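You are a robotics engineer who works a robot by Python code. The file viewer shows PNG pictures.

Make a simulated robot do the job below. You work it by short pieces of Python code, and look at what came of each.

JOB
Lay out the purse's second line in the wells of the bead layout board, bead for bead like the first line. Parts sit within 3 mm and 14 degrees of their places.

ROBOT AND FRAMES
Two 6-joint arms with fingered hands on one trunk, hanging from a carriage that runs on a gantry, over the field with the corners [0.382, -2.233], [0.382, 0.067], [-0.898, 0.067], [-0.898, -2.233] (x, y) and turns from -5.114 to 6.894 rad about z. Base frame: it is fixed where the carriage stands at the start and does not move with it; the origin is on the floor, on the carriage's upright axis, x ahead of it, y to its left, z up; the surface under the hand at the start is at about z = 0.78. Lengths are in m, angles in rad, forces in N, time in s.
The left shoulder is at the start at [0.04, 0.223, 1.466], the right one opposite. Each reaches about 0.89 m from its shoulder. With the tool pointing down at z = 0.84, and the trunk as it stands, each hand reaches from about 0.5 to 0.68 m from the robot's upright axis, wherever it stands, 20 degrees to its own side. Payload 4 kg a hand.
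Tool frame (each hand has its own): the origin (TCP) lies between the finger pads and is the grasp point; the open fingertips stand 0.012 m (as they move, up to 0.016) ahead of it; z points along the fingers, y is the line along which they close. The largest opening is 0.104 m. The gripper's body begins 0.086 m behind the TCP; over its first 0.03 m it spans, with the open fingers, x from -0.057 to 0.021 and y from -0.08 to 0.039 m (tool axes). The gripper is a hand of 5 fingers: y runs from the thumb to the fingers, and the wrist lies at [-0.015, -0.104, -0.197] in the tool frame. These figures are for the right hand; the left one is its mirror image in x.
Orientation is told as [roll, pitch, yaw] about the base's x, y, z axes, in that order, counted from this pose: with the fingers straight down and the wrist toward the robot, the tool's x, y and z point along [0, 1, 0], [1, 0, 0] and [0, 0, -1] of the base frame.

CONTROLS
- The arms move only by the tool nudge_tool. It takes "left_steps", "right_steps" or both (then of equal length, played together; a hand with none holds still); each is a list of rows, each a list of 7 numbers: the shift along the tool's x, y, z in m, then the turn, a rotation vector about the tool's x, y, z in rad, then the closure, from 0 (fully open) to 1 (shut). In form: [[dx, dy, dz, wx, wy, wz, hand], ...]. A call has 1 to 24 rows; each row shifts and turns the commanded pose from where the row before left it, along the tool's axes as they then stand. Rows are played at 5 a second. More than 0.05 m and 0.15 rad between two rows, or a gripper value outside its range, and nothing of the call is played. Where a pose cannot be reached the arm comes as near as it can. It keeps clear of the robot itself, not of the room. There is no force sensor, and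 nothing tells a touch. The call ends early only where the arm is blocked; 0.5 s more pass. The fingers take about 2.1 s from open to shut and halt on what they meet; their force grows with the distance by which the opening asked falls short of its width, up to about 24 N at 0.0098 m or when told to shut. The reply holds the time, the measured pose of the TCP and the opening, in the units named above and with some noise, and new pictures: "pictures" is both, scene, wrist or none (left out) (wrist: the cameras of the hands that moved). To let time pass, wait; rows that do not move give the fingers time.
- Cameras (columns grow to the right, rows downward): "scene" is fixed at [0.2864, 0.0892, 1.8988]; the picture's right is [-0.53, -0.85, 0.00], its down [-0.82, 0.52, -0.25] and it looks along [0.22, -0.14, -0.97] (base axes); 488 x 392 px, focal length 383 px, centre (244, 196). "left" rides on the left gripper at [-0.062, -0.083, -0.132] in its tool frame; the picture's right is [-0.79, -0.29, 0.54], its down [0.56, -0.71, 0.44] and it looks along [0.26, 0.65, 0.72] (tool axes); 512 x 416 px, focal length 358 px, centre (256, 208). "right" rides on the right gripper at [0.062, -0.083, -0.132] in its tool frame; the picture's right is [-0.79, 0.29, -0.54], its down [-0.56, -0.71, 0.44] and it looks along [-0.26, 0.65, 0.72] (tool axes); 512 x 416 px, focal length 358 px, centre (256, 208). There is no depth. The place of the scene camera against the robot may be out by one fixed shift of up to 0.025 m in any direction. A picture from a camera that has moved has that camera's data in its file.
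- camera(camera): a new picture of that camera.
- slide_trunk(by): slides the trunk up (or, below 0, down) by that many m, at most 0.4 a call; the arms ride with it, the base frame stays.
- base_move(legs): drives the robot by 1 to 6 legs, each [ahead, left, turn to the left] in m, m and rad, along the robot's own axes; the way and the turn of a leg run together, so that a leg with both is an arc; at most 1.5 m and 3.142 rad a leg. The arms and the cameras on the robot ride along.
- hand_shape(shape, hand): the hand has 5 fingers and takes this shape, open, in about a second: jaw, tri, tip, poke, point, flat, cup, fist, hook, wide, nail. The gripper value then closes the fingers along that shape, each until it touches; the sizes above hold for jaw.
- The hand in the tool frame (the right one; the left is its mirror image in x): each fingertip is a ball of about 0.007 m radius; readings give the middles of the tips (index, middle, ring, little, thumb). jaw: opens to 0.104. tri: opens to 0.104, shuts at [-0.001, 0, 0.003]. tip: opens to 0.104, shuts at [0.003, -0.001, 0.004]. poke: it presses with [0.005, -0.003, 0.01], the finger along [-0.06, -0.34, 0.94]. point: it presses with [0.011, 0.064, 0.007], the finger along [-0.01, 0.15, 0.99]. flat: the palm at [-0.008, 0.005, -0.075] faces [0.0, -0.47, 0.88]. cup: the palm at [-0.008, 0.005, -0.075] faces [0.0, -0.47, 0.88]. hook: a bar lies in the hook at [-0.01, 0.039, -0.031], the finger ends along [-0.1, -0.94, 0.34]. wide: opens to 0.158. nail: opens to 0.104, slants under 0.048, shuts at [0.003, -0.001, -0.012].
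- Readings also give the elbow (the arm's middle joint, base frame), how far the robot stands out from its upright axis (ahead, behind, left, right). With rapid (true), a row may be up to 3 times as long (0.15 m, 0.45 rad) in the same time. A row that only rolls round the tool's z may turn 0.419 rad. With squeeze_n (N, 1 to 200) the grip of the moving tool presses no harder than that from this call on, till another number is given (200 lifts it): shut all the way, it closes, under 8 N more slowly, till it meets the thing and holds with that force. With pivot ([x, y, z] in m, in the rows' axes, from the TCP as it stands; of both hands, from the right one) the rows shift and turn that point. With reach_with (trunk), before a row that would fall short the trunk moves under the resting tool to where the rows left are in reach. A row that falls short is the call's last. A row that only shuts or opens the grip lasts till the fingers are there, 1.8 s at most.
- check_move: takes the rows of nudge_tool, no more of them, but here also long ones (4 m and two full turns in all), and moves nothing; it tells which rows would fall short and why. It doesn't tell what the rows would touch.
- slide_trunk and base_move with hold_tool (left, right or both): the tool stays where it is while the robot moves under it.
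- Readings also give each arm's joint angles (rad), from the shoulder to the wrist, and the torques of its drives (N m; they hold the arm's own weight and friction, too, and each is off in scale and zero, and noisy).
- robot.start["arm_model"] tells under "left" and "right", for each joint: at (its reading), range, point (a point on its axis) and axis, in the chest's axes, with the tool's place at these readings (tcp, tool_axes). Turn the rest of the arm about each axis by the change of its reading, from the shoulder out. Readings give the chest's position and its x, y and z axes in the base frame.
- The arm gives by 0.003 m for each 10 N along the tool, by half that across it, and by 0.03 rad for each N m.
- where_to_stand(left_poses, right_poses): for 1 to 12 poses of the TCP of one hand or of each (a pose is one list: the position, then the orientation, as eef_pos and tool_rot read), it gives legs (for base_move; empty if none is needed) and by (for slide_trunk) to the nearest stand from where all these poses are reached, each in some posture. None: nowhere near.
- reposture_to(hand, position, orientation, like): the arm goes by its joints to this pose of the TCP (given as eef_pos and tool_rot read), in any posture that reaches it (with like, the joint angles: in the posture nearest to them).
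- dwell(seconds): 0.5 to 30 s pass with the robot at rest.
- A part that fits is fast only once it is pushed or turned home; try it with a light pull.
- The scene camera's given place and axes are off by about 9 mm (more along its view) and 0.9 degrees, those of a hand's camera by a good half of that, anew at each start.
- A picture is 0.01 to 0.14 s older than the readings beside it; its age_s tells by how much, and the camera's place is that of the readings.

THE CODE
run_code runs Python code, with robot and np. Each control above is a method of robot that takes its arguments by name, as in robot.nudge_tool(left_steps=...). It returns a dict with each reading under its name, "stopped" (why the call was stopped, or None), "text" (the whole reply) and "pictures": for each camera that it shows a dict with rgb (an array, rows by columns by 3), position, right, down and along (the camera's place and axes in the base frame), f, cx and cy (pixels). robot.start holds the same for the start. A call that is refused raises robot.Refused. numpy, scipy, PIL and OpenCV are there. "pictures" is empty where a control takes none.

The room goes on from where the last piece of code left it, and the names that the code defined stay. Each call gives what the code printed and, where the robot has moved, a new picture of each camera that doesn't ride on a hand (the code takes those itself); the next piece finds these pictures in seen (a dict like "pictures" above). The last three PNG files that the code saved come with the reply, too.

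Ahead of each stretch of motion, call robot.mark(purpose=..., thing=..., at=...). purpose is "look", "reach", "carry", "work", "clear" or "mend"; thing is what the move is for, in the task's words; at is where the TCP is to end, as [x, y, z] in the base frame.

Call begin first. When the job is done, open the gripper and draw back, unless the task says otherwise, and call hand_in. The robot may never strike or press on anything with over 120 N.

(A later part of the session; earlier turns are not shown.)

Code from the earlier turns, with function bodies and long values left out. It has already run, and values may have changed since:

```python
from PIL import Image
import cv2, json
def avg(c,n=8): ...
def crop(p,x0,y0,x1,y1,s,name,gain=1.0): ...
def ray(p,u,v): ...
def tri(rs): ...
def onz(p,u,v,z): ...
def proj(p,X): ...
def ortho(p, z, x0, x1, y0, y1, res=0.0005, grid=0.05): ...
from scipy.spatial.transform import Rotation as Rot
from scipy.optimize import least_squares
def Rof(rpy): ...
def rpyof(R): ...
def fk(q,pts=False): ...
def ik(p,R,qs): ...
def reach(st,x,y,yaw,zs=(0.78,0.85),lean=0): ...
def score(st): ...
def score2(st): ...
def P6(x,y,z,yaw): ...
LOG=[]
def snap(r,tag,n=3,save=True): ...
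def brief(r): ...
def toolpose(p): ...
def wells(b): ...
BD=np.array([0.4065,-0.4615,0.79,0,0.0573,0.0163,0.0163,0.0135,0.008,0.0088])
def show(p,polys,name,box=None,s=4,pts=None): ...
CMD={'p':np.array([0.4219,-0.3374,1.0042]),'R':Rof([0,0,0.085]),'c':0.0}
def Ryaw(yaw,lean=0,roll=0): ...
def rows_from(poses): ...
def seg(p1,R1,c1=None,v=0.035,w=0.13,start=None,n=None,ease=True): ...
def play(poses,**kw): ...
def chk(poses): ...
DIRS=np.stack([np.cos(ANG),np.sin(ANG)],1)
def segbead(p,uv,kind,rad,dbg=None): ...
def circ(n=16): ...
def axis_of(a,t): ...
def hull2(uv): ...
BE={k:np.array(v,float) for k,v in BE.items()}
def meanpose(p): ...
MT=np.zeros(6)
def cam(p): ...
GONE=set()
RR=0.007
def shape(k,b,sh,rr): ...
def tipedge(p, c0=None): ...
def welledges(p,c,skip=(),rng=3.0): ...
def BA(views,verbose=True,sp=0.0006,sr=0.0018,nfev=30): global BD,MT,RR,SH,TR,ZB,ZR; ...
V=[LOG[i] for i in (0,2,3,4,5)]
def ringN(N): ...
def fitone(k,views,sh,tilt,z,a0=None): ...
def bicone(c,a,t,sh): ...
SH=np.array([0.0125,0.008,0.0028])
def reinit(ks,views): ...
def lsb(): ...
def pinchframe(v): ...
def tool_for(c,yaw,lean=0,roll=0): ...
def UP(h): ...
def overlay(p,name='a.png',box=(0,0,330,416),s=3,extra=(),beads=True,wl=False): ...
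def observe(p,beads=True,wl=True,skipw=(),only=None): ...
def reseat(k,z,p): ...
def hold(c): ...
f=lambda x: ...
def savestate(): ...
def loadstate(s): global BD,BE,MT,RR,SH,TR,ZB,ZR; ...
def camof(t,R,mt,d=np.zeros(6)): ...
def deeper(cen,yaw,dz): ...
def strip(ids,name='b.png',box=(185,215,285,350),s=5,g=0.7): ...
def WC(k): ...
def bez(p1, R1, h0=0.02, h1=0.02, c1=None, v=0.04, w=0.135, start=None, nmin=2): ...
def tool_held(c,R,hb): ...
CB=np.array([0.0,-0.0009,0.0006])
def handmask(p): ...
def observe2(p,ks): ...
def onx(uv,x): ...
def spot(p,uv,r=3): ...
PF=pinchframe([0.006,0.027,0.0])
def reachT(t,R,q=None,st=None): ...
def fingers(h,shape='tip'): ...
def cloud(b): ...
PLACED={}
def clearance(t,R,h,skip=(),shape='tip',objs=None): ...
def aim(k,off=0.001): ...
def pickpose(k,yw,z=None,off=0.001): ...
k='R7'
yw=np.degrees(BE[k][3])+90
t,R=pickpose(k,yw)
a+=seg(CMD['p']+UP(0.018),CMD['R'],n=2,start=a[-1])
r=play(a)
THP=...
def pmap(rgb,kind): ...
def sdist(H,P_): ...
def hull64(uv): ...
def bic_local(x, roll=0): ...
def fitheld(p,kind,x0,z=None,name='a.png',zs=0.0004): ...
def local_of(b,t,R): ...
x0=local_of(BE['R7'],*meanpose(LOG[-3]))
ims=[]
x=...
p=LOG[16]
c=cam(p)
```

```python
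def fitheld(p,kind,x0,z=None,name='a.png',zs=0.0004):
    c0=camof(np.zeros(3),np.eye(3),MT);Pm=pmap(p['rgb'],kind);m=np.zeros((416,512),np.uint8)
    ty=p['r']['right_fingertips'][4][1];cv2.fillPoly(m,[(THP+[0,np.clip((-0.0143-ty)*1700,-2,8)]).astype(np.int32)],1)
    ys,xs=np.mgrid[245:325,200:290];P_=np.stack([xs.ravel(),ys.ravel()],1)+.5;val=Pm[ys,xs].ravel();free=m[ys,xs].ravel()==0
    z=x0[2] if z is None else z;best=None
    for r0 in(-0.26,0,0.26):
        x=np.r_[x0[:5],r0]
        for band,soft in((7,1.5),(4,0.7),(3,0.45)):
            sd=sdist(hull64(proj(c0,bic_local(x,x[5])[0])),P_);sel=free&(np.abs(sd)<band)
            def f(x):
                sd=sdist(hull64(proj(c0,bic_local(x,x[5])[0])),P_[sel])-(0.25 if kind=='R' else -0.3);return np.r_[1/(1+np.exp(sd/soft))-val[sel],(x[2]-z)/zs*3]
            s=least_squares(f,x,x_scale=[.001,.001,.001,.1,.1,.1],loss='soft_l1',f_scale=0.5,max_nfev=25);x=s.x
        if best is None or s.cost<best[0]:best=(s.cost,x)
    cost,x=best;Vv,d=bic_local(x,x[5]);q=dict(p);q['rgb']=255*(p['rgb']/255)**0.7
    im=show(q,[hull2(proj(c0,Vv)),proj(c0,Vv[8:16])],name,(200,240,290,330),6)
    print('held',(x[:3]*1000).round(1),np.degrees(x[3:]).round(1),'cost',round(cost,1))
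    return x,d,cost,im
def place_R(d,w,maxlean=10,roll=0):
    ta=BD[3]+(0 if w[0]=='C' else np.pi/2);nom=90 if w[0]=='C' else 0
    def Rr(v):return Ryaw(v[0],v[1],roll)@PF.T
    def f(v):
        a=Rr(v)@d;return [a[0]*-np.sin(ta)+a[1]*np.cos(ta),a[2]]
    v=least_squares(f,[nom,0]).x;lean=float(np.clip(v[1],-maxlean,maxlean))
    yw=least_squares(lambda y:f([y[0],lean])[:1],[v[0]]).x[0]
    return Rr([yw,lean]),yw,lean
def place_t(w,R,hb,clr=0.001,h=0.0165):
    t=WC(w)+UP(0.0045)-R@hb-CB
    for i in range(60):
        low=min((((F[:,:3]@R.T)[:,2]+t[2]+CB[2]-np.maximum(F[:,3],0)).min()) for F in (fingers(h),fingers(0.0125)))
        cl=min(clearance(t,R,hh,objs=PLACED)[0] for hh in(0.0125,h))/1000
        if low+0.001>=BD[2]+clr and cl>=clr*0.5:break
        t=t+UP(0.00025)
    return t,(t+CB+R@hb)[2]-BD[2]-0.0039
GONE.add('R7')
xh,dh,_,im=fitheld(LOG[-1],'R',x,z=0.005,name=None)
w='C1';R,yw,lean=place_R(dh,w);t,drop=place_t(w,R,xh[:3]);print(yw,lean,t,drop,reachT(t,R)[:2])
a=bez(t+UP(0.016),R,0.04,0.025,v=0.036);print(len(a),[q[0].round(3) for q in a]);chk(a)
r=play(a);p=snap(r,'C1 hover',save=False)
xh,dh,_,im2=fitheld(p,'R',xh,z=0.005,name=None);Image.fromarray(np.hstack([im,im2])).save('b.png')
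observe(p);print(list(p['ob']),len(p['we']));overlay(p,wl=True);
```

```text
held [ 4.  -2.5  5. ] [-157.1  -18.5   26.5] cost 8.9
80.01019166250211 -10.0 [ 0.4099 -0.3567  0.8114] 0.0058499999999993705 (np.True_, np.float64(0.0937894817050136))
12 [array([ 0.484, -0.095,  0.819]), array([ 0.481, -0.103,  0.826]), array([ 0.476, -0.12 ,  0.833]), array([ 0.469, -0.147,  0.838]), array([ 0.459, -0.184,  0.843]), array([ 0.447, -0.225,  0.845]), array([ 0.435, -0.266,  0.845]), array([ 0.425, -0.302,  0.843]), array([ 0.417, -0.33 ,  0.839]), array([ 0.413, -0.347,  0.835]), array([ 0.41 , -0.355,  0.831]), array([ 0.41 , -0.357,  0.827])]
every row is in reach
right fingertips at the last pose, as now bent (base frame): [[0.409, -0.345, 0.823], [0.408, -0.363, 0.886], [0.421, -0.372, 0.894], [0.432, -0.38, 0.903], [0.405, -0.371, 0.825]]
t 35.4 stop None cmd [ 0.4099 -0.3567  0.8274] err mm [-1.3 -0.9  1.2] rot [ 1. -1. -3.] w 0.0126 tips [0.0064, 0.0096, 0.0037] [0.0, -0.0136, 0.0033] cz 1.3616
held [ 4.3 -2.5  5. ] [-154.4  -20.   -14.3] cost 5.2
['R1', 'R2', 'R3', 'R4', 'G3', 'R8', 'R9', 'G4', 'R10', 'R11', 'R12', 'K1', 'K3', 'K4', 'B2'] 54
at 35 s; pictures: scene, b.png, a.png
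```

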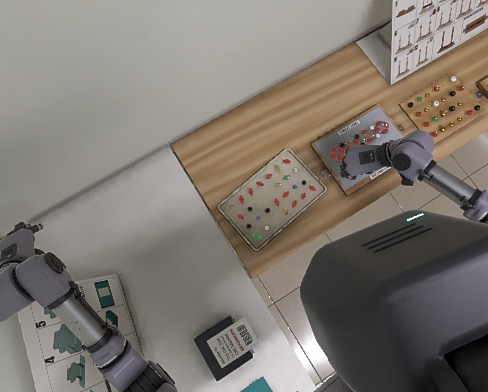

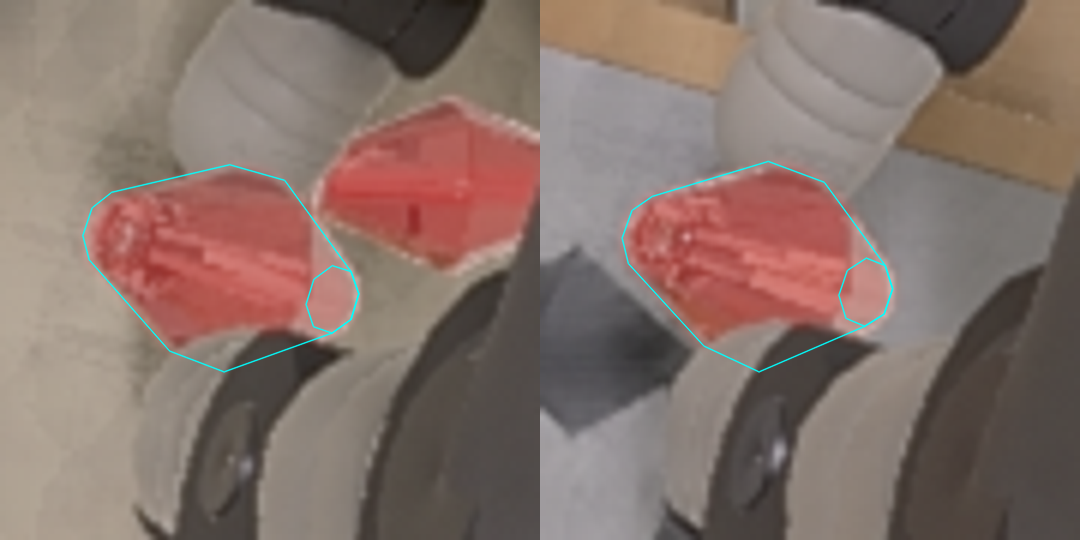

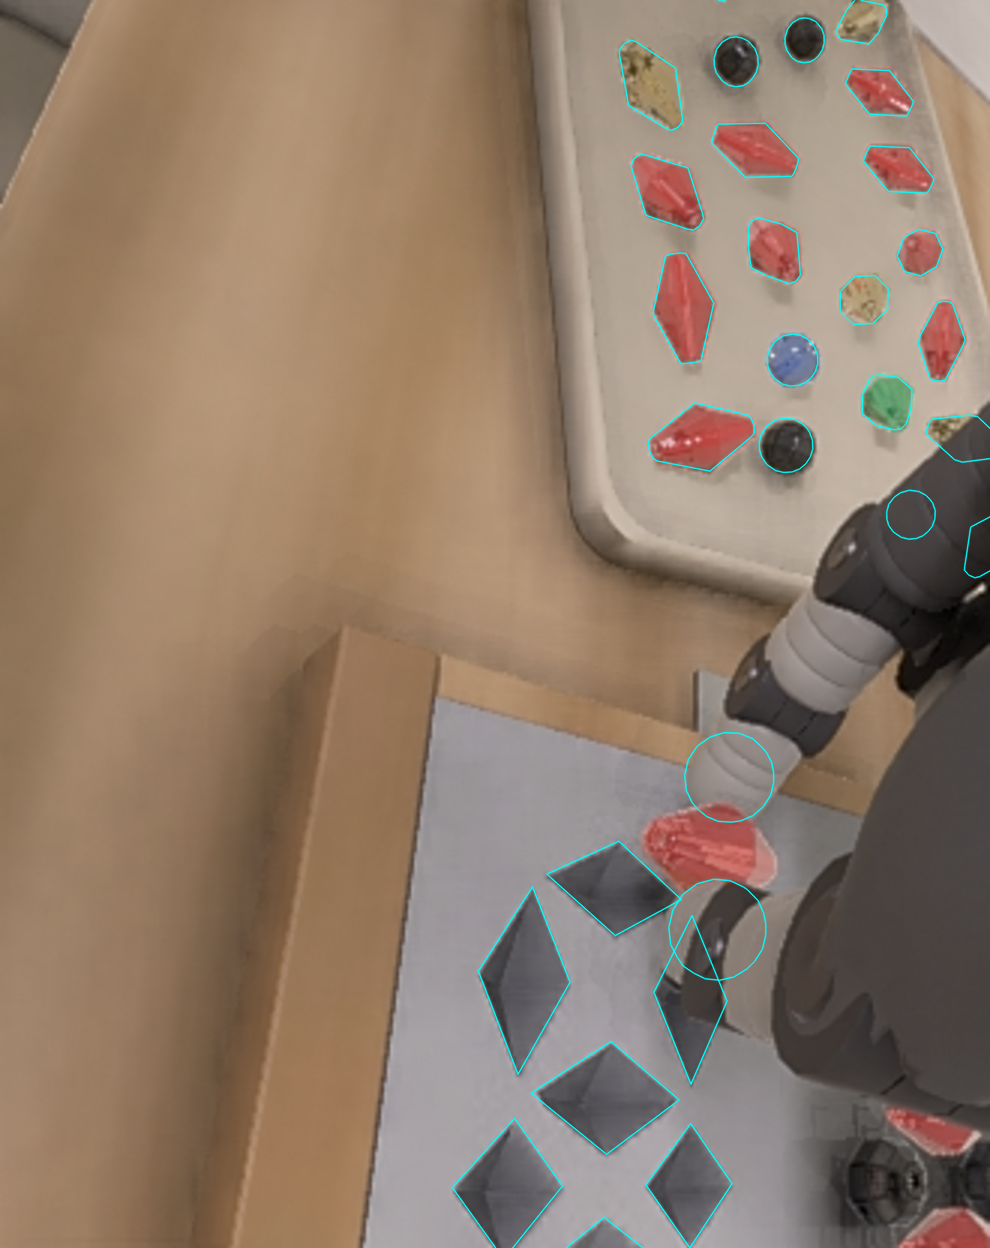

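```python
V.append(p);BA(V);print(p['d']*1000)
def fingers(h,shape='tip'):
    S=[]
    ti=np.array([0.006,-0.0015+h,0.0042]);tt=np.array([0,-0.0015-h,0.003])
    parts=[(ti,ti+[0.001,0.0065,-0.016],0.007,0.0085),(tt,tt+[0,-0.0125,-0.022],0.0077,0.010)]
    for dx in(-0.003,0,0.003):
        parts+=[(ti+[dx,0.0035,0.0072],ti+[dx,0.008,-0.002],0.0008,0.0008),(tt+[dx,-0.003,0.0082],tt+[dx,-0.0088,-0.001],0.0008,0.0008)]
    for a,b,r0,r1 in parts:
        for s in np.linspace(0,1,6):S.append([*(a+(b-a)*s),r0+(r1-r0)*s])
    return np.array(S)
def place_t(w,R,hb,clr=0.001,h=0.0165,dxy=(0,0)):
    t=WC(w)+UP(0.0045)-R@hb-CB+np.r_[dxy,0]
    for i in range(80):
        low=min((((F[:,:3]@R.T)[:,2]+t[2]+CB[2]-F[:,3]).min()) for F in (fingers(h),fingers(0.0125)))
        cl=min(clearance(t,R,hh,objs=PLACED)[0] for hh in(0.0125,h))/1000
        if low>=BD[2]+clr and cl>=clr:break
        t=t+UP(0.00025)
    return t,(t+CB+R@hb)[2]-BD[2]-0.0039
def actual(p):
    t,R=meanpose(p);d=p.get('d',np.zeros(6));return t+d[:3],Rot.from_rotvec(d[3:]).as_matrix()@R
def offs(p): return actual(p)[0]-p['r']['cmd'][0]-CB
print('offsets',[(q['tag'],(offs(q)*1000).round(1)) for q in V if 'cmd' in q['r']])
R,yw,lean=place_R(dh,w);t,drop=place_t(w,R,xh[:3]);t=t-offs(p);print(yw,lean,t,drop)
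a=[(t+UP(0.007),R,1.0),(t+UP(0.0015),R,1.0),(t,R,1.0)]
r=play(a);snap(r,'C1 down',save=False);print(r['right_joint torques'],p['r']['right_joint torques'])
overlay(LOG[-1],'a.png',box=(150,210,320,380),s=6,wl=True);
```

```text
cost 189.44794508894495 4608 nfev 16
MT [-3.9689  3.4153  1.4014  0.5935  7.8895  7.7609] [0.4873 0.5703 0.9542 1.5397 1.4153 2.0067]
BD [ 0.4063 -0.4586  0.7961 -0.0005  0.056   0.016   0.016   0.0136  0.0079  0.0086] [0.7786 0.4839 1.0742 2.2148 0.153  0.0507 0.0527 0.1368 0.0791 0.0496]
SH [0.0126 0.0079 0.0027] 0.006760026985312955 ZB 0.7917988398667327 0.7909571105943746 1.0377939767004472 TR 0.0068535762985841315
[-0.1122  0.1413 -0.1272 -0.8531  0.3882 -1.2443]
offsets [('a1', array([ 0.2,  0.2, -0.3])), ('a2', array([ 0.1, -0.1,  1. ])), ('K4 hover', array([ 0.1,  0.1, -0.1])), ('K4 down', array([0.1, 0.1, 0.2])), ('K4 lift', array([ 0.1, -0.5,  0.2])), ('f1 hover', array([-0.4, -0.7, -0.2])), ('K4 d2', array([ 0.3, -0.5,  0.9])), ('K4 d3', array([ 0.2, -0.3,  0.4])), ('K4 lift2', array([-0.3, -0.6, -0.3])), ('K3 high', array([-0.4, -0.2, -0.1])), ('K3 hover', array([-0.5, -0.5,  0.1])), ('R7 hover', array([-0. , -0.4,  0.6])), ('C1 hover', array([-1. , -0.3,  0.1]))]
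77.53586973662566 -10.0 [ 0.4114 -0.3567  0.8097] 0.004599999999999508
t 36.3 stop None cmd [ 0.4114 -0.3567  0.8097] err mm [-0.7 -2.2 -0.7] rot [-2. -1.  6.] w 0.0126 tips [0.0064, 0.0096, 0.0037] [0.0, -0.0136, 0.0033] cz 1.3616
[4.88, 9.24, 0.73, 5.79, -0.34, 0.58, 0.05] [5.04, 9.92, 1.09, 5.7, -0.31, 0.45, 0.12]
at 36 s; pictures: scene, a.png
```

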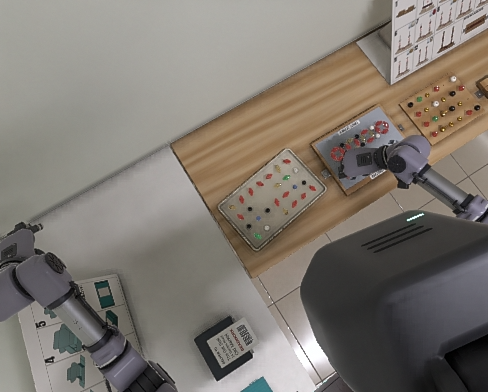

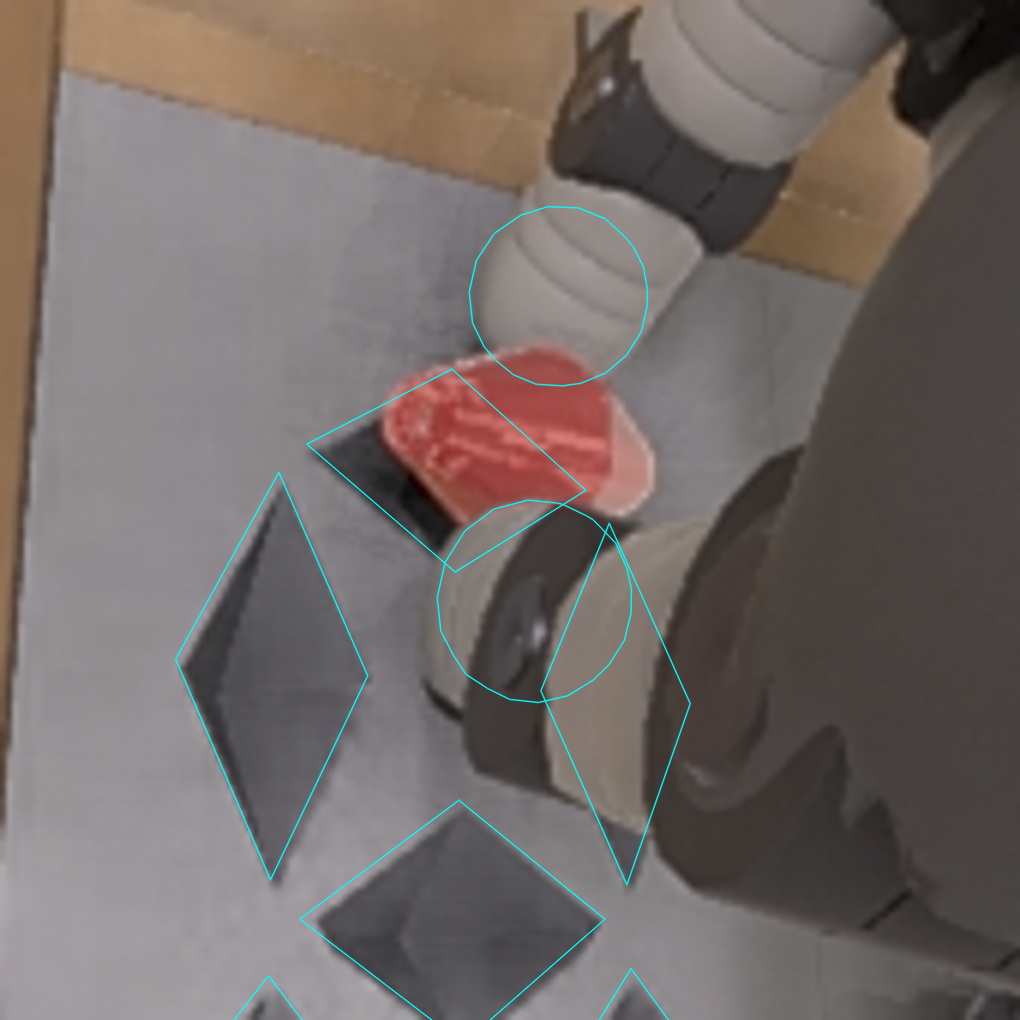

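```python
robot.mark(purpose='clear',thing='red bicone bead',at=[float(v) for v in CMD['p']+UP(0.03)])
t,R=CMD['p'].copy(),CMD['R'].copy()
r=play([(t,R,0.81),(t+UP(0.006),R,0.81),(t+UP(0.018),R,0.81),(t+UP(0.03),R,0.81)]);p=snap(r,'C1 after',save=False)
def goal(w): 
    c=WC(w)+UP(0.0039)
    return c if w[0] in 'fn' else np.r_[c,BD[3]+(0 if w[0]=='C' else np.pi/2),0]
PLACED['C1']=goal('C1')
observe(p,skipw=list(PLACED))
overlay(p,'a.png',box=(130,210,320,400),s=6,wl=True,extra=[hull2(proj(cam(p),shape(k,b,SH,RR))) for k,b in PLACED.items()]);
```

```text
t 38.4 stop None cmd [ 0.4114 -0.3567  0.8397] err mm [-1.  -1.1  1.5] rot [-2. -1.  6.] w 0.02 tips [0.0064, 0.0165, 0.0044] [0.0001, -0.0181, 0.0034] cz 1.3616
at 38 s; pictures: scene, a.png
```

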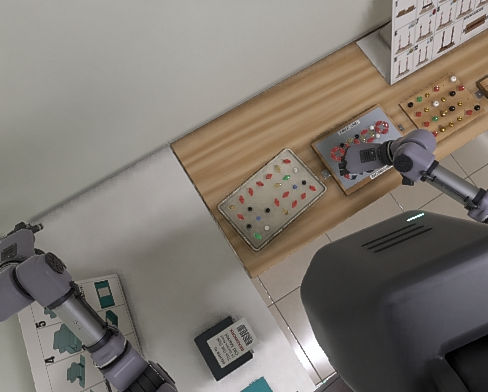

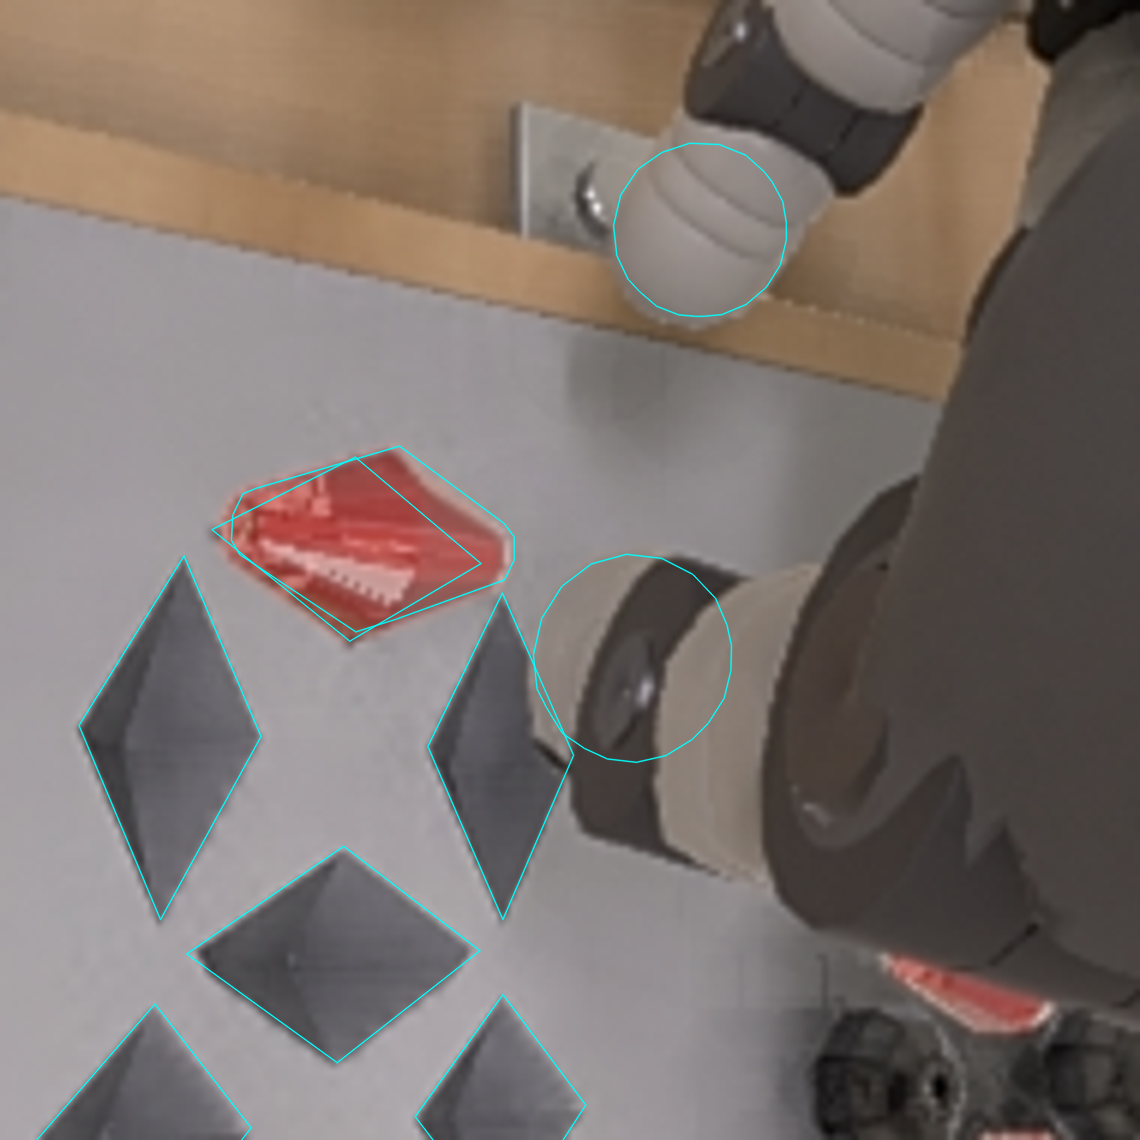

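```python
def pnp(p,iters=2,skipw=None,only=None):
    # refine this view's pose against the fitted beads and wells
    for it in range(iters):
        observe(p,skipw=list(PLACED) if skipw is None else skipw,only=only);MP=meanpose(p);WQ=wells(BD);SHP={k:shape(k,BE[k],SH,RR) for k in p['ob']}
        def f(d):
            c=camof(*MP,MT,d);out=[d/np.array([.0006]*3+[.0018]*3)]
            for k,h in p['ob'].items():
                e=(proj(c,SHP[k])@DIRS.T).max(0)-h;out.append(np.sign(e)*np.sqrt(np.log(1+(e/0.7)**2))*0.6)
            if p['we']:
                UV={k:proj(c,WQ[k]) for k in {w[0] for w in p['we']}}
                a=np.array([UV[k][e] for k,e,q in p['we']]);b=np.array([UV[k][(e+1)%4] for k,e,q in p['we']]);q=np.array([w[2] for w in p['we']])
                dd=b-a;e=(dd[:,0]*(q-a)[:,1]-dd[:,1]*(q-a)[:,0])/np.linalg.norm(dd,axis=1);out.append(np.sign(e)*np.sqrt(np.log(1+(e/0.4)**2))*0.8)
            return np.concatenate(out)
        p['d']=least_squares(f,p.get('d',np.zeros(6)),x_scale=0.001).x
def bic_world(x):
    d=axis_of(x[3],x[4]);return x[:3]+bicone(np.zeros(3),x[3],x[4],SH)@Rot.from_rotvec(d*x[5]).as_matrix().T
def fitworld(ps,kind,b,zs=0.0005,rolls=(0,0.39)):
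    data=[]
    for p in ps:
        c=cam(p);uv=proj(c,b[:3]);u,v=int(uv[0]),int(uv[1])
        if not(10<u<502 and 10<v<406):continue
        ys,xs=np.mgrid[max(0,v-45):min(416,v+45),max(0,u-45):min(512,u+45)]
        data.append((c,np.stack([xs.ravel(),ys.ravel()],1)+.5,pmap(p['rgb'],kind)[ys,xs].ravel(),handmask(p)[ys,xs].ravel()==0))
    best=None
    for r0 in rolls:
        x=np.r_[b[:5],r0]
        for band,soft in((6,1.3),(3,0.5)):
            sels=[fr&(np.abs(sdist(hull64(proj(c,bic_world(x))),P_))<band) for c,P_,val,fr in data]
            def f(x):
                Vv=bic_world(x)
                return np.concatenate([1/(1+np.exp((sdist(hull64(proj(c,Vv)),P_[s])-(0.2 if kind=='R' else -0.3))/soft))-val[s] for (c,P_,val,fr),s in zip(data,sels)]+[[(x[2]-b[2])/zs*3]])
            s=least_squares(f,x,x_scale=[.001,.001,.001,.1,.1,.1],loss='soft_l1',f_scale=0.5,max_nfev=25);x=s.x
        if best is None or s.cost<best[0]:best=(s.cost,x)
    return best[1],best[0]
pnp(p);print(p['d']*1000,offs(p)*1000)
x,cost=fitworld([p],'R',goal('C1'));print((x[:3]-goal('C1')[:3])*1000,np.degrees(x[3:]),cost)
keep=dict(PLACED);allw=list(wells(BD))
hb=np.array([0.0035,-0.002,0.005])
for name,w,have in (('pair','C3',['C1','C2']),('pair','C2',['C1','C3']),('round last','f1',[x for x in allw if x!='f1']),('round last','n1',[x for x in allw if x!='n1']),('round, no pair','n1',['C1','F1','N1','F2','N2','f1']),('row last','F2',[x for x in allw if x!='F2']),('pair, all','C3',[x for x in allw if x!='C3'])):
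    PLACED.clear();PLACED.update({k:goal(k) for k in have})
    nom=90 if w[0]=='C' else 0
    print(name,w,[(dy,ro,round(place_t(w,Ryaw(nom+dy,0,ro)@PF.T,hb,clr=0.0007,h=0.016)[1]*1000,1)) for dy in(0,-12) for ro in(-20,-10,0,10,20)])
PLACED.clear();PLACED.update(keep)
```

```text
[ 0.0601  0.4049 -0.1142 -1.5623  0.3959  1.5555] [-0.4383  0.0697  0.1567]
[-1.2073 -0.2531  0.0166] [-0.564   0.3437 12.0263] 7.142289431395876
pair C3 [(0, -20, np.float64(10.1)), (0, -10, np.float64(10.8)), (0, 0, np.float64(14.8)), (0, 10, np.float64(16.6)), (0, 20, np.float64(18.6)), (-12, -20, np.float64(10.1)), (-12, -10, np.float64(9.8)), (-12, 0, np.float64(11.6)), (-12, 10, np.float64(15.6)), (-12, 20, np.float64(17.1))]
pair C2 [(0, -20, np.float64(17.3)), (0, -10, np.float64(14.8)), (0, 0, np.float64(12.8)), (0, 10, np.float64(10.3)), (0, 20, np.float64(10.8)), (-12, -20, np.float64(16.6)), (-12, -10, np.float64(14.6)), (-12, 0, np.float64(12.3)), (-12, 10, np.float64(10.3)), (-12, 20, np.float64(10.8))]
round last f1 [(0, -20, np.float64(14.6)), (0, -10, np.float64(10.8)), (0, 0, np.float64(8.1)), (0, 10, np.float64(7.6)), (0, 20, np.float64(10.8)), (-12, -20, np.float64(17.8)), (-12, -10, np.float64(15.8)), (-12, 0, np.float64(12.3)), (-12, 10, np.float64(9.1)), (-12, 20, np.float64(10.8))]
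round last n1 [(0, -20, np.float64(10.1)), (0, -10, np.float64(7.6)), (0, 0, np.float64(10.8)), (0, 10, np.float64(13.8)), (0, 20, np.float64(17.3)), (-12, -20, np.float64(10.1)), (-12, -10, np.float64(10.8)), (-12, 0, np.float64(14.3)), (-12, 10, np.float64(18.3)), (-12, 20, np.float64(20.1))]
round, no pair n1 [(0, -20, np.float64(10.1)), (0, -10, np.float64(7.1)), (0, 0, np.float64(4.1)), (0, 10, np.float64(7.6)), (0, 20, np.float64(10.8)), (-12, -20, np.float64(10.1)), (-12, -10, np.float64(7.1)), (-12, 0, np.float64(4.1)), (-12, 10, np.float64(7.6)), (-12, 20, np.float64(10.8))]
row last F2 [(0, -20, np.float64(11.6)), (0, -10, np.float64(7.1)), (0, 0, np.float64(4.1)), (0, 10, np.float64(7.6)), (0, 20, np.float64(10.8)), (-12, -20, np.float64(12.8)), (-12, -10, np.float64(10.1)), (-12, 0, np.float64(7.3)), (-12, 10, np.float64(7.6)), (-12, 20, np.float64(10.8))]
pair, all C3 [(0, -20, np.float64(11.6)), (0, -10, np.float64(10.8)), (0, 0, np.float64(14.8)), (0, 10, np.float64(16.6)), (0, 20, np.float64(18.6)), (-12, -20, np.float64(12.8)), (-12, -10, np.float64(10.3)), (-12, 0, np.float64(11.6)), (-12, 10, np.float64(15.6)), (-12, 20, np.float64(17.1))]
at 38 s; pictures: none, as the robot has not moved
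```

```python
PLACED['C1']=np.r_[x[:5]]
print([ (i,q['tag']) for i,q in enumerate(LOG)][-6:])
ims=[]
for q in LOG[-3:]:
    c=cam(q);uv=proj(c,BE['K4']);qq=dict(q);qq['rgb']=255*(q['rgb']/255)**0.5;u,v=int(uv[0]),int(uv[1])
    ims.append(show(qq,[proj(c,[BE['K4'],BE['K4']+UP(0.0065)])],None,(u-20,v-20,u+20,v+20),12))
Image.fromarray(np.hstack(ims)).save('a.png')
print(BE['K4'])
for k in ('K4','K3','K1','K2','W1','W2'):
    print(k,[(yw,*clearance(*pickpose(k,yw),0.0175,[k])) for yw in(0,15,30,45,60,75,90,105)])
q=dict(LOG[6]);q['rgb']=255*(q['rgb']/255)**0.45;show(q,[],'b.png',(50,10,130,95),12);
```

```text
[(20, 'R7 down'), (21, 'R7 shut'), (22, 'R7 lift'), (23, 'C1 hover'), (24, 'C1 down'), (25, 'C1 after')]
[ 0.4564 -0.2389  0.7909]
K4 [(0, np.float64(-3.0), 'R12'), (15, np.float64(-7.9), 'R12'), (30, np.float64(-7.0), 'R12'), (45, np.float64(-3.4), 'R12'), (60, np.float64(1.9), 'R12'), (75, np.float64(-0.5), 'B2'), (90, np.float64(-1.3), 'B2'), (105, np.float64(0.5), 'B2')]
K3 [(0, np.float64(20.7), 'W2'), (15, np.float64(23.3), 'R8'), (30, np.float64(18.8), 'R8'), (45, np.float64(14.3), 'R8'), (60, np.float64(10.4), 'R8'), (75, np.float64(6.5), 'R8'), (90, np.float64(3.2), 'R8'), (105, np.float64(1.5), 'R8')]
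K1 [(0, np.float64(4.6), 'R1'), (15, np.float64(1.7), 'R1'), (30, np.float64(2.3), 'R1'), (45, np.float64(5.2), 'R1'), (60, np.float64(9.8), 'R1'), (75, np.float64(7.1), 'R6'), (90, np.float64(3.6), 'R6'), (105, np.float64(3.1), 'R6')]
K2 [(0, np.float64(-2.5), 'V2'), (15, np.float64(-2.7), 'V2'), (30, np.float64(1.0), 'R6'), (45, np.float64(5.8), 'R6'), (60, np.float64(11.0), 'R6'), (75, np.float64(7.0), 'B1'), (90, np.float64(3.4), 'B1'), (105, np.float64(1.8), 'B1')]
W1 [(0, np.float64(3.7), 'R5'), (15, np.float64(3.8), 'R5'), (30, np.float64(5.1), 'R5'), (45, np.float64(8.8), 'R5'), (60, np.float64(10.9), 'V1'), (75, np.float64(5.8), 'V1'), (90, np.float64(0.8), 'V1'), (105, np.float64(-2.3), 'V1')]
W2 [(0, np.float64(5.3), 'B1'), (15, np.float64(4.4), 'B1'), (30, np.float64(5.9), 'B1'), (45, np.float64(10.0), 'B1'), (60, np.float64(12.2), 'V2'), (75, np.float64(7.2), 'V2'), (90, np.float64(3.6), 'V2'), (105, np.float64(3.0), 'V2')]
at 38 s; pictures: a.png, b.png
```

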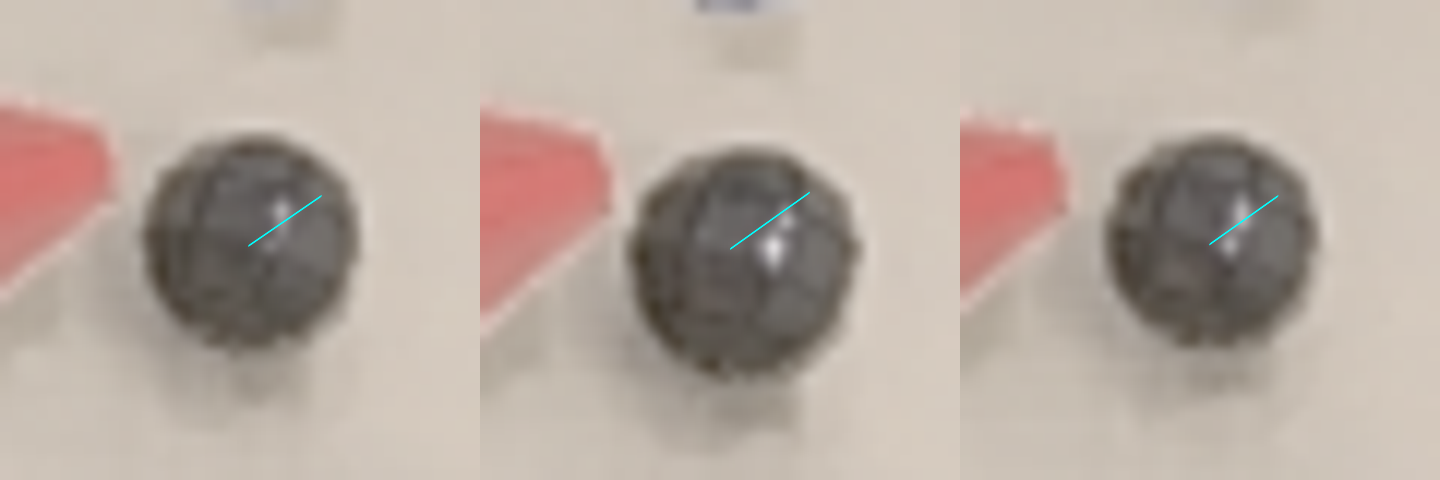

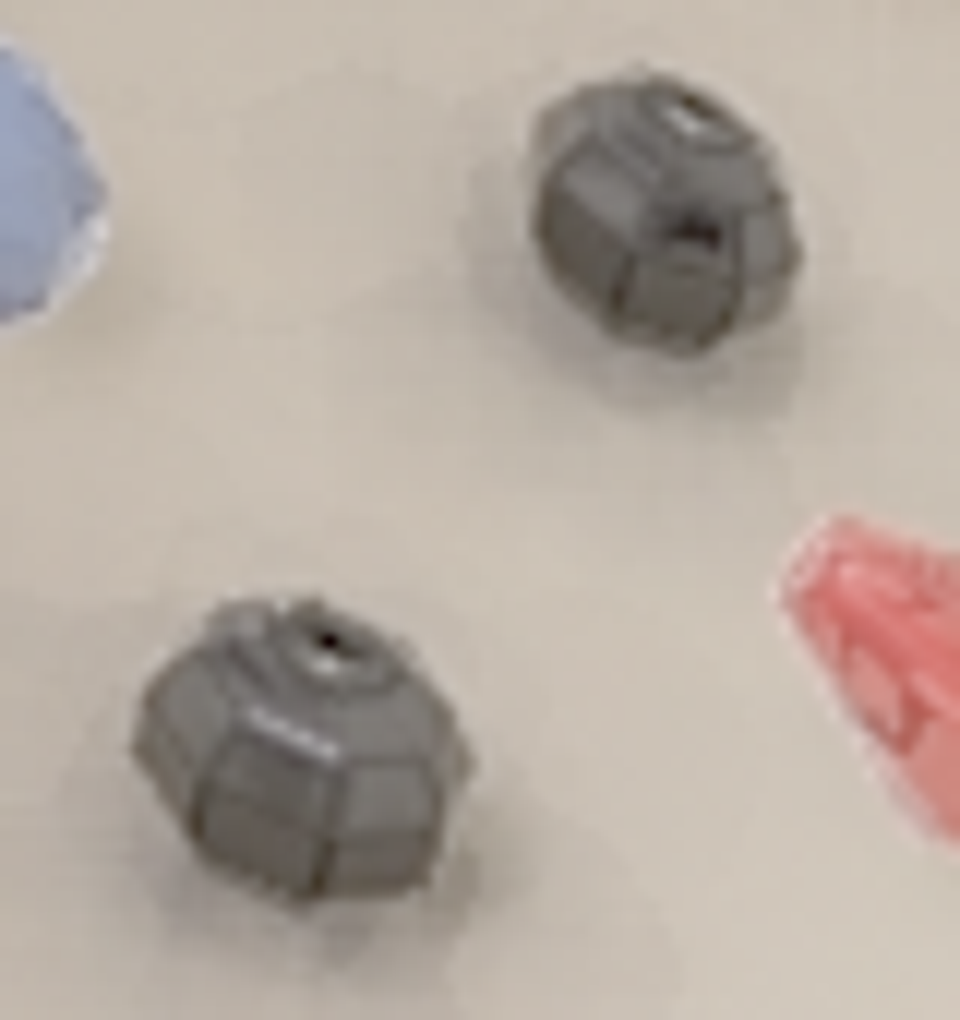

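```python
PM=np.array([0.003,-0.0023,0.0035]);CO=0.81
def own(p,k):
    # place of one tray bead from this view, where it is seen
    if k not in p['ob']:return None
    c=cam(p);b=BE[k].copy()
    def f(x):
        b[:2]=x[:2]
        if len(b)>3:b[3]=x[2]
        e=(proj(c,shape(k,b,SH,RR))@DIRS.T).max(0)-p['ob'][k];return np.r_[e-x[3],x[2]*1e-3]
    x=least_squares(f,[*BE[k][:2],BE[k][3] if len(b)>3 else 0,0],x_scale=[.001,.001,.1,1]).x;f(x);return b
def approach(k,yw,thing,h0=0.02,lean=0,purpose='reach'):
    t,R=pickpose(k,yw)
    robot.mark(purpose=purpose,thing=thing,at=[float(v) for v in t])
    a=bez(t+UP(0.024),R,h0,0.025,v=0.04);assert 'every row' in robot.check_move(right_steps=rows_from(a))['text']
    r=play(a);p=snap(r,k+' hover',save=False);pnp(p);b=own(p,k)
    print('offs',(offs(p)*1000).round(1),'n',len(p['ob']),'own',None if b is None else ((b[:2]-BE[k][:2])*1000).round(1),None if b is None else np.degrees(b[3:4]-BE[k][3:4]).round(1),'clear',clearance(t,R,0.0175,[k]))
    return p
k='K3';yw=50
p=approach(k,yw,'black bead');overlay(p,'a.png',box=(100,150,330,400),s=4);
```

```text
Traceback (most recent call last):
  File "code44", line 19, in <module>
    p=approach(k,yw,'black bead');overlay(p,'a.png',box=(100,150,330,400),s=4);
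  File "code44", line 14, in approach
    a=bez(t+UP(0.024),R,h0,0.025,v=0.04);assert 'every row' in robot.check_move(right_steps=rows_from(a))['text']
                                                ^^^^^^^^^^^^^^^^^^^^^^^^^^^^^^^^^^^^^^^^^^^^^^^^^^^^^^^^^^^^^^^^^
AssertionError
at 38 s; pictures: scene
```

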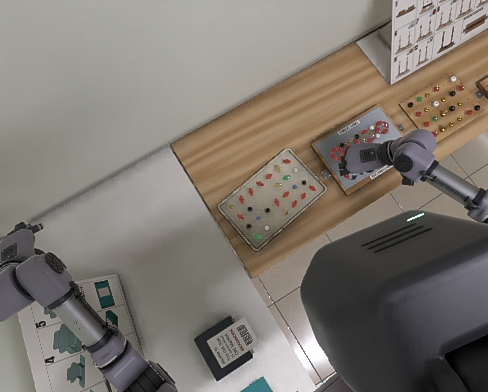

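```python
for yw in (50,60,70):
    t,R=pickpose(k,yw);a=bez(t+UP(0.024),R,0.02,0.025,v=0.04);print(yw,[round(reachT(q[0],q[1])[1],3) for q in a]);chk(a+[(t,R,CO)])
```

```text
50 [np.float64(0.086), np.float64(0.089), np.float64(0.093), np.float64(0.097), np.float64(0.105), np.float64(0.111), np.float64(0.117), np.float64(0.122), np.float64(0.085), np.float64(0.069), np.float64(0.065)]
right hand would fall short: row 9, 10, 11 (row 9: the arm would meet the robot's body; short by 0.008 m and 0.017 rad; another posture of the arm reaches the last pose; with reach_with the robot looks for a place from which the rows are in reach)
right fingertips at the last pose, as now bent (base frame): [[0.454, -0.084, 0.792], [0.448, -0.11, 0.843], [0.456, -0.125, 0.851], [0.463, -0.139, 0.858], [0.431, -0.111, 0.793]]
60 [np.float64(0.087), np.float64(0.089), np.float64(0.093), np.float64(0.099), np.float64(0.105), np.float64(0.111), np.float64(0.116), np.float64(0.121), np.float64(0.108), np.float64(0.094), np.float64(0.091)]
right hand would fall short: row 11 (row 11: the arm would meet the robot's body; short by 0.004 m and 0.017 rad; another posture of the arm reaches the last pose; with reach_with the robot looks for a place from which the rows are in reach)
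right fingertips at the last pose, as now bent (base frame): [[0.451, -0.083, 0.792], [0.45, -0.109, 0.843], [0.46, -0.122, 0.851], [0.47, -0.135, 0.858], [0.434, -0.112, 0.793]]
70 [np.float64(0.087), np.float64(0.089), np.float64(0.093), np.float64(0.099), np.float64(0.105), np.float64(0.111), np.float64(0.116), np.float64(0.121), np.float64(0.124), np.float64(0.115), np.float64(0.113)]
every row is in reach
right fingertips at the last pose, as now bent (base frame): [[0.448, -0.081, 0.792], [0.452, -0.107, 0.843], [0.464, -0.118, 0.851], [0.476, -0.129, 0.858], [0.436, -0.114, 0.793]]
at 38 s; pictures: scene
```

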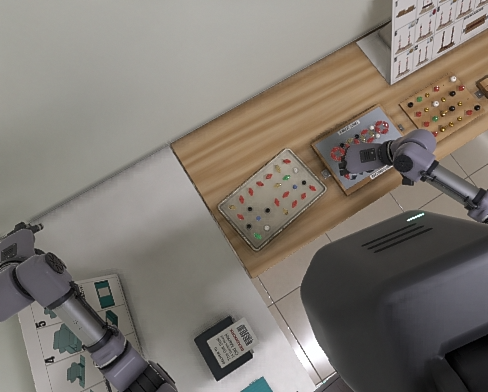

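```python
def ok(t,R,zs=(0.035,0)):
    txt=robot.check_move(right_steps=rows_from([(t+UP(z),R,CO) for z in zs]))['text']
    return 'ok' if 'every row' in txt else txt.split('(',1)[1].split(';')[0][:45]+'|'+txt.split('short by')[1][:8]
for k,b in BE.items():
    if k in GONE or k[0] in 'VB':continue
    if len(b)>3:ys=[y for y in(np.degrees(b[3])+90,np.degrees(b[3])-90) if -70<y<170]
    else:ys={'K1':[60,70,80],'K2':[65,80,95],'K3':[65],'K4':[60],'W1':[55],'W2':[70,85,100]}[k]
    print(k,[(round(y),ok(*pickpose(k,y)),round(reachT(*pickpose(k,y))[2][1],2)) for y in ys])
for w in('C6','C7','C8','N1','N4','F4'):
    print(w,[(yw,l,ok(*tool_for(WC(w)+UP(0.012),yw,l))) for yw in((75,103) if w[0]=='C' else(-15,15)) for l in(-10,10)])
```

```text
G1 [(142, 'ok', np.float64(-0.25)), (-38, "row 1: the arm would meet the robot's body| 0.178 m", np.float64(-0.4))]
R1 [(73, "row 1: the arm would meet the robot's body| 0.022 m", np.float64(-0.23))]
R2 [(74, 'ok', np.float64(-0.13))]
R3 [(120, 'ok', np.float64(-0.03)), (-60, "row 1: the arm would meet the robot's body| 0.105 m", np.float64(-0.39))]
R4 [(9, "row 1: the arm would meet the robot's body| 0.007 m", np.float64(-0.21))]
G2 [(85, 'ok', np.float64(0.15))]
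R5 [(151, 'row 2: the arm is stretched| 0.005 m', np.float64(0.09)), (-29, 'ok', np.float64(-0.14))]
R6 [(107, "row 1: the arm would meet the robot's body| 0.042 m", np.float64(-0.27))]
G3 [(164, 'row 1: joint 5 at its end (1 is at the should| 0.057 m', np.float64(-0.06)), (-16, "row 1: the arm would meet the robot's body| 0.039 m", np.float64(-0.3))]
R8 [(81, 'ok', np.float64(-0.02))]
R9 [(10, "row 1: the arm would meet the robot's body| 0.013 m", np.float64(-0.23))]
G4 [(93, 'ok', np.float64(0.01))]
R10 [(29, 'ok', np.float64(-0.14))]
R11 [(31, 'ok', np.float64(0.01))]
R12 [(120, 'ok', np.float64(0.28)), (-60, "row 1: the arm would meet the robot's body| 0.013 m", np.float64(-0.22))]
K1 [(60, "row 1: the arm would meet the robot's body| 0.042 m", np.float64(-0.29)), (70, "row 1: the arm would meet the robot's body| 0.029 m", np.float64(-0.25)), (80, "row 1: the arm would meet the robot's body| 0.017 m", np.float64(-0.22))]
K2 [(65, "row 1: the arm would meet the robot's body| 0.076 m", np.float64(-0.4)), (80, "row 1: the arm would meet the robot's body| 0.061 m", np.float64(-0.34)), (95, "row 1: the arm would meet the robot's body| 0.05 m ", np.float64(-0.3))]
K3 [(65, 'ok', np.float64(-0.18))]
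K4 [(60, 'ok', np.float64(0.24))]
W1 [(55, 'ok', np.float64(0.21))]
W2 [(70, "row 1: the arm would meet the robot's body| 0.035 m", np.float64(-0.29)), (85, "row 1: the arm would meet the robot's body| 0.02 m ", np.float64(-0.24)), (100, "row 1: the arm would meet the robot's body| 0.009 m", np.float64(-0.21))]
C6 [(75, -10, 'ok'), (75, 10, 'ok'), (103, -10, 'ok'), (103, 10, 'ok')]
C7 [(75, -10, 'ok'), (75, 10, 'ok'), (103, -10, 'ok'), (103, 10, 'ok')]
C8 [(75, -10, 'ok'), (75, 10, 'ok'), (103, -10, 'ok'), (103, 10, 'row 2: the arm is stretched| 0.024 m')]
N1 [(-15, -10, 'ok'), (-15, 10, 'ok'), (15, -10, 'ok'), (15, 10, 'ok')]
N4 [(-15, -10, 'ok'), (-15, 10, 'ok'), (15, -10, 'ok'), (15, 10, 'ok')]
F4 [(-15, -10, 'ok'), (-15, 10, 'ok'), (15, -10, 'ok'), (15, 10, 'ok')]
at 38 s; pictures: scene
```

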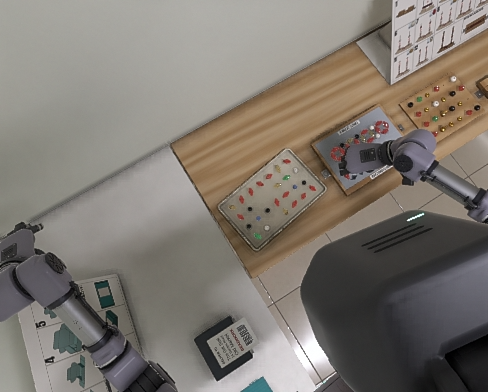

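```python
k='K3';yw=70
p=approach(k,yw,'black bead');overlay(p,'a.png',box=(100,150,330,400),s=4);
```

```text
t 41.0 stop None cmd [ 0.446  -0.0975  0.8195] err mm [-1.3 -1.8  2.2] rot [-3.  2. -2.] w 0.02 tips [0.0064, 0.0165, 0.0044] [0.0001, -0.0181, 0.0034] cz 1.3616
offs [-0.6 -0.5  1. ] n 4 own None None clear (np.float64(8.1), 'R8')
at 41 s; pictures: scene, a.png
```

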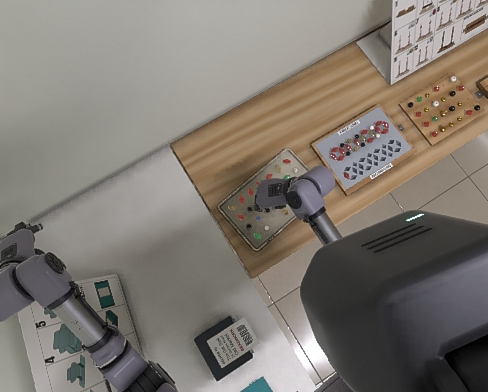

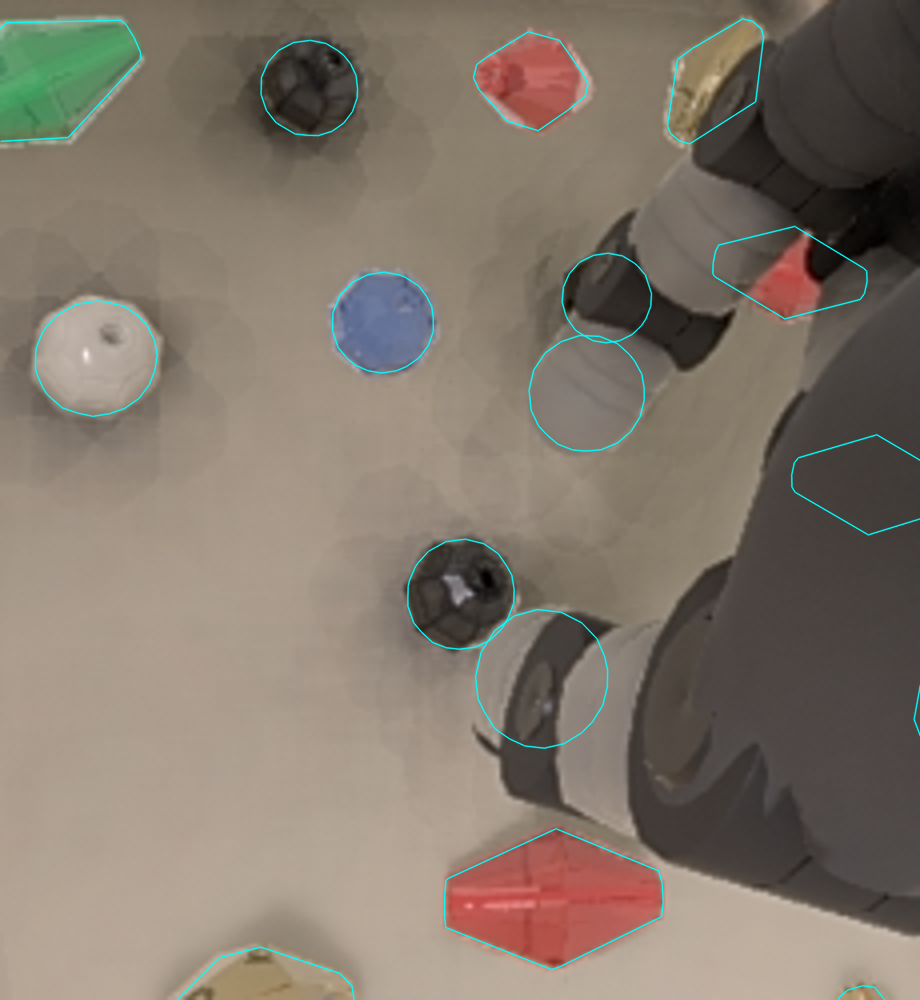

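```python
t,R=pickpose(k,yw);t[:2]-=offs(p)[:2]*0.7;t[2]-=0.0004
a=[(t+UP(0.012),R,CO),(t+UP(0.003),R,CO),(t,R,CO)]
r=play(a);snap(r,k+' down',save=False);print(r['right_joint torques'],p['r']['right_joint torques'])
r=play(hold(1.0),squeeze_n=5);snap(r,k+' shut',save=False);print(r['right_joint torques'])
strip((-2,-1),box=(205,235,285,335),s=8,g=0.6)
```

```text
t 42.0 stop None cmd [ 0.4464 -0.0971  0.7951] err mm [ 0.1 -1.7  1.2] rot [-4. -0. -2.] w 0.0203 tips [0.0064, 0.0165, 0.0044] [0.0001, -0.0181, 0.0034] cz 1.3617
[7.75, -2.14, 0.7, 7.24, -0.16, 0.29, 0.02] [8.58, -2.44, 1.02, 8.03, -0.23, 0.53, -0.08]
t 42.7 stop None cmd [ 0.4464 -0.0971  0.7951] err mm [-0.7 -1.3  0.4] rot [-1. -1. -1.] w 0.0077 tips [0.0073, 0.0132, 0.0048] [-0.0006, -0.0125, 0.003] cz 1.3617
[7.49, -1.38, 0.7, 6.6, -0.58, 0.12, -0.04]
at 43 s; pictures: scene, b.png
```

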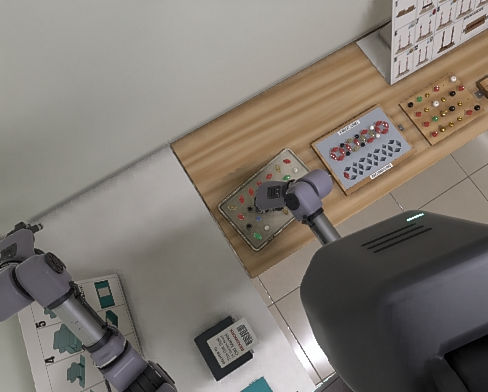

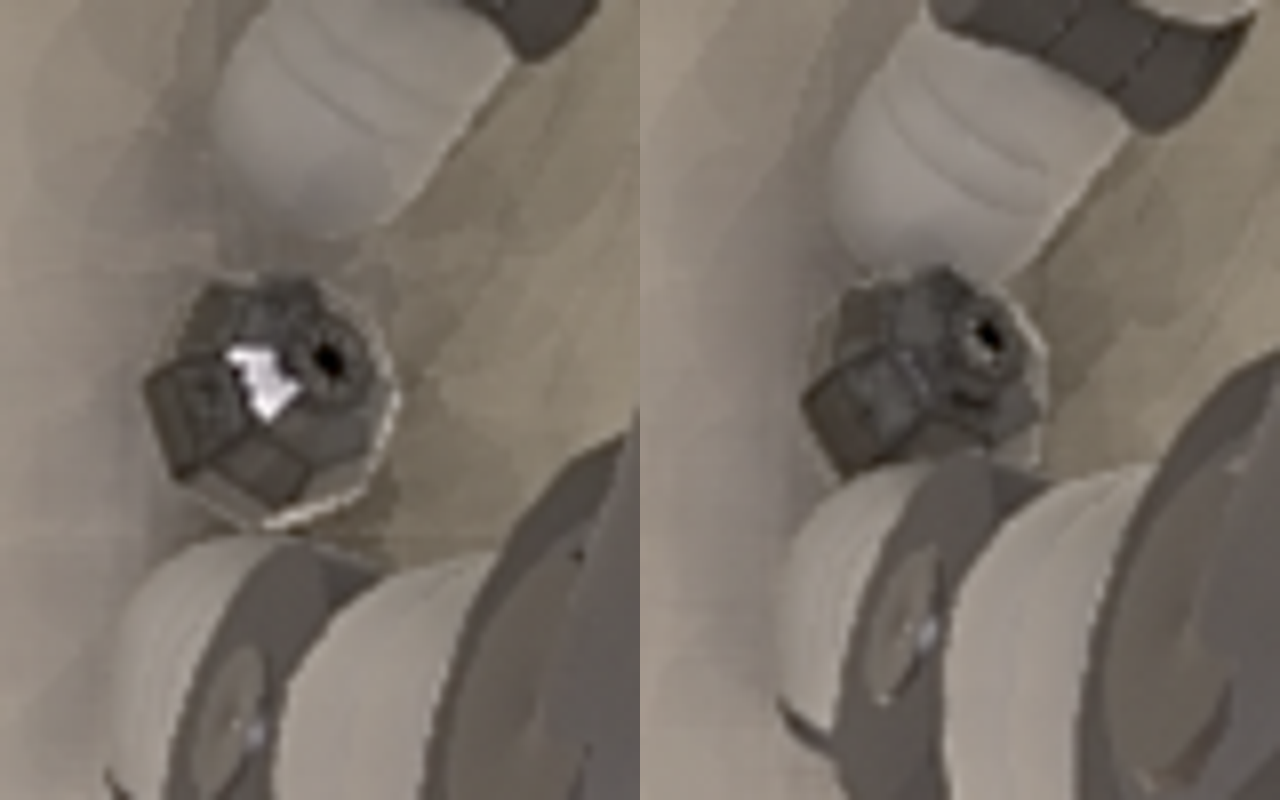

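```python
w='f2'
robot.mark(purpose='carry',thing='black bead',at=[float(v) for v in WC(w)+UP(0.013)])
def liftrows(): 
    t,R=CMD['p'],CMD['R'];return [(t+UP(0.003),R,1.0),(t+UP(0.01),R,1.0),(t+UP(0.018),R,1.0)]
r=play(liftrows());p=snap(r,k+' lift',save=False)
strip((-2,-1),box=(205,235,285,335),s=8,g=0.6)
```

```text
t 43.7 stop None cmd [ 0.4464 -0.0971  0.8131] err mm [-0.2 -1.4  0.2] rot [-3.  2. -2.] w 0.0083 tips [0.0059, 0.0115, 0.0036] [-0.0006, -0.012, 0.0035] cz 1.3616
at 44 s; pictures: scene, b.png
```

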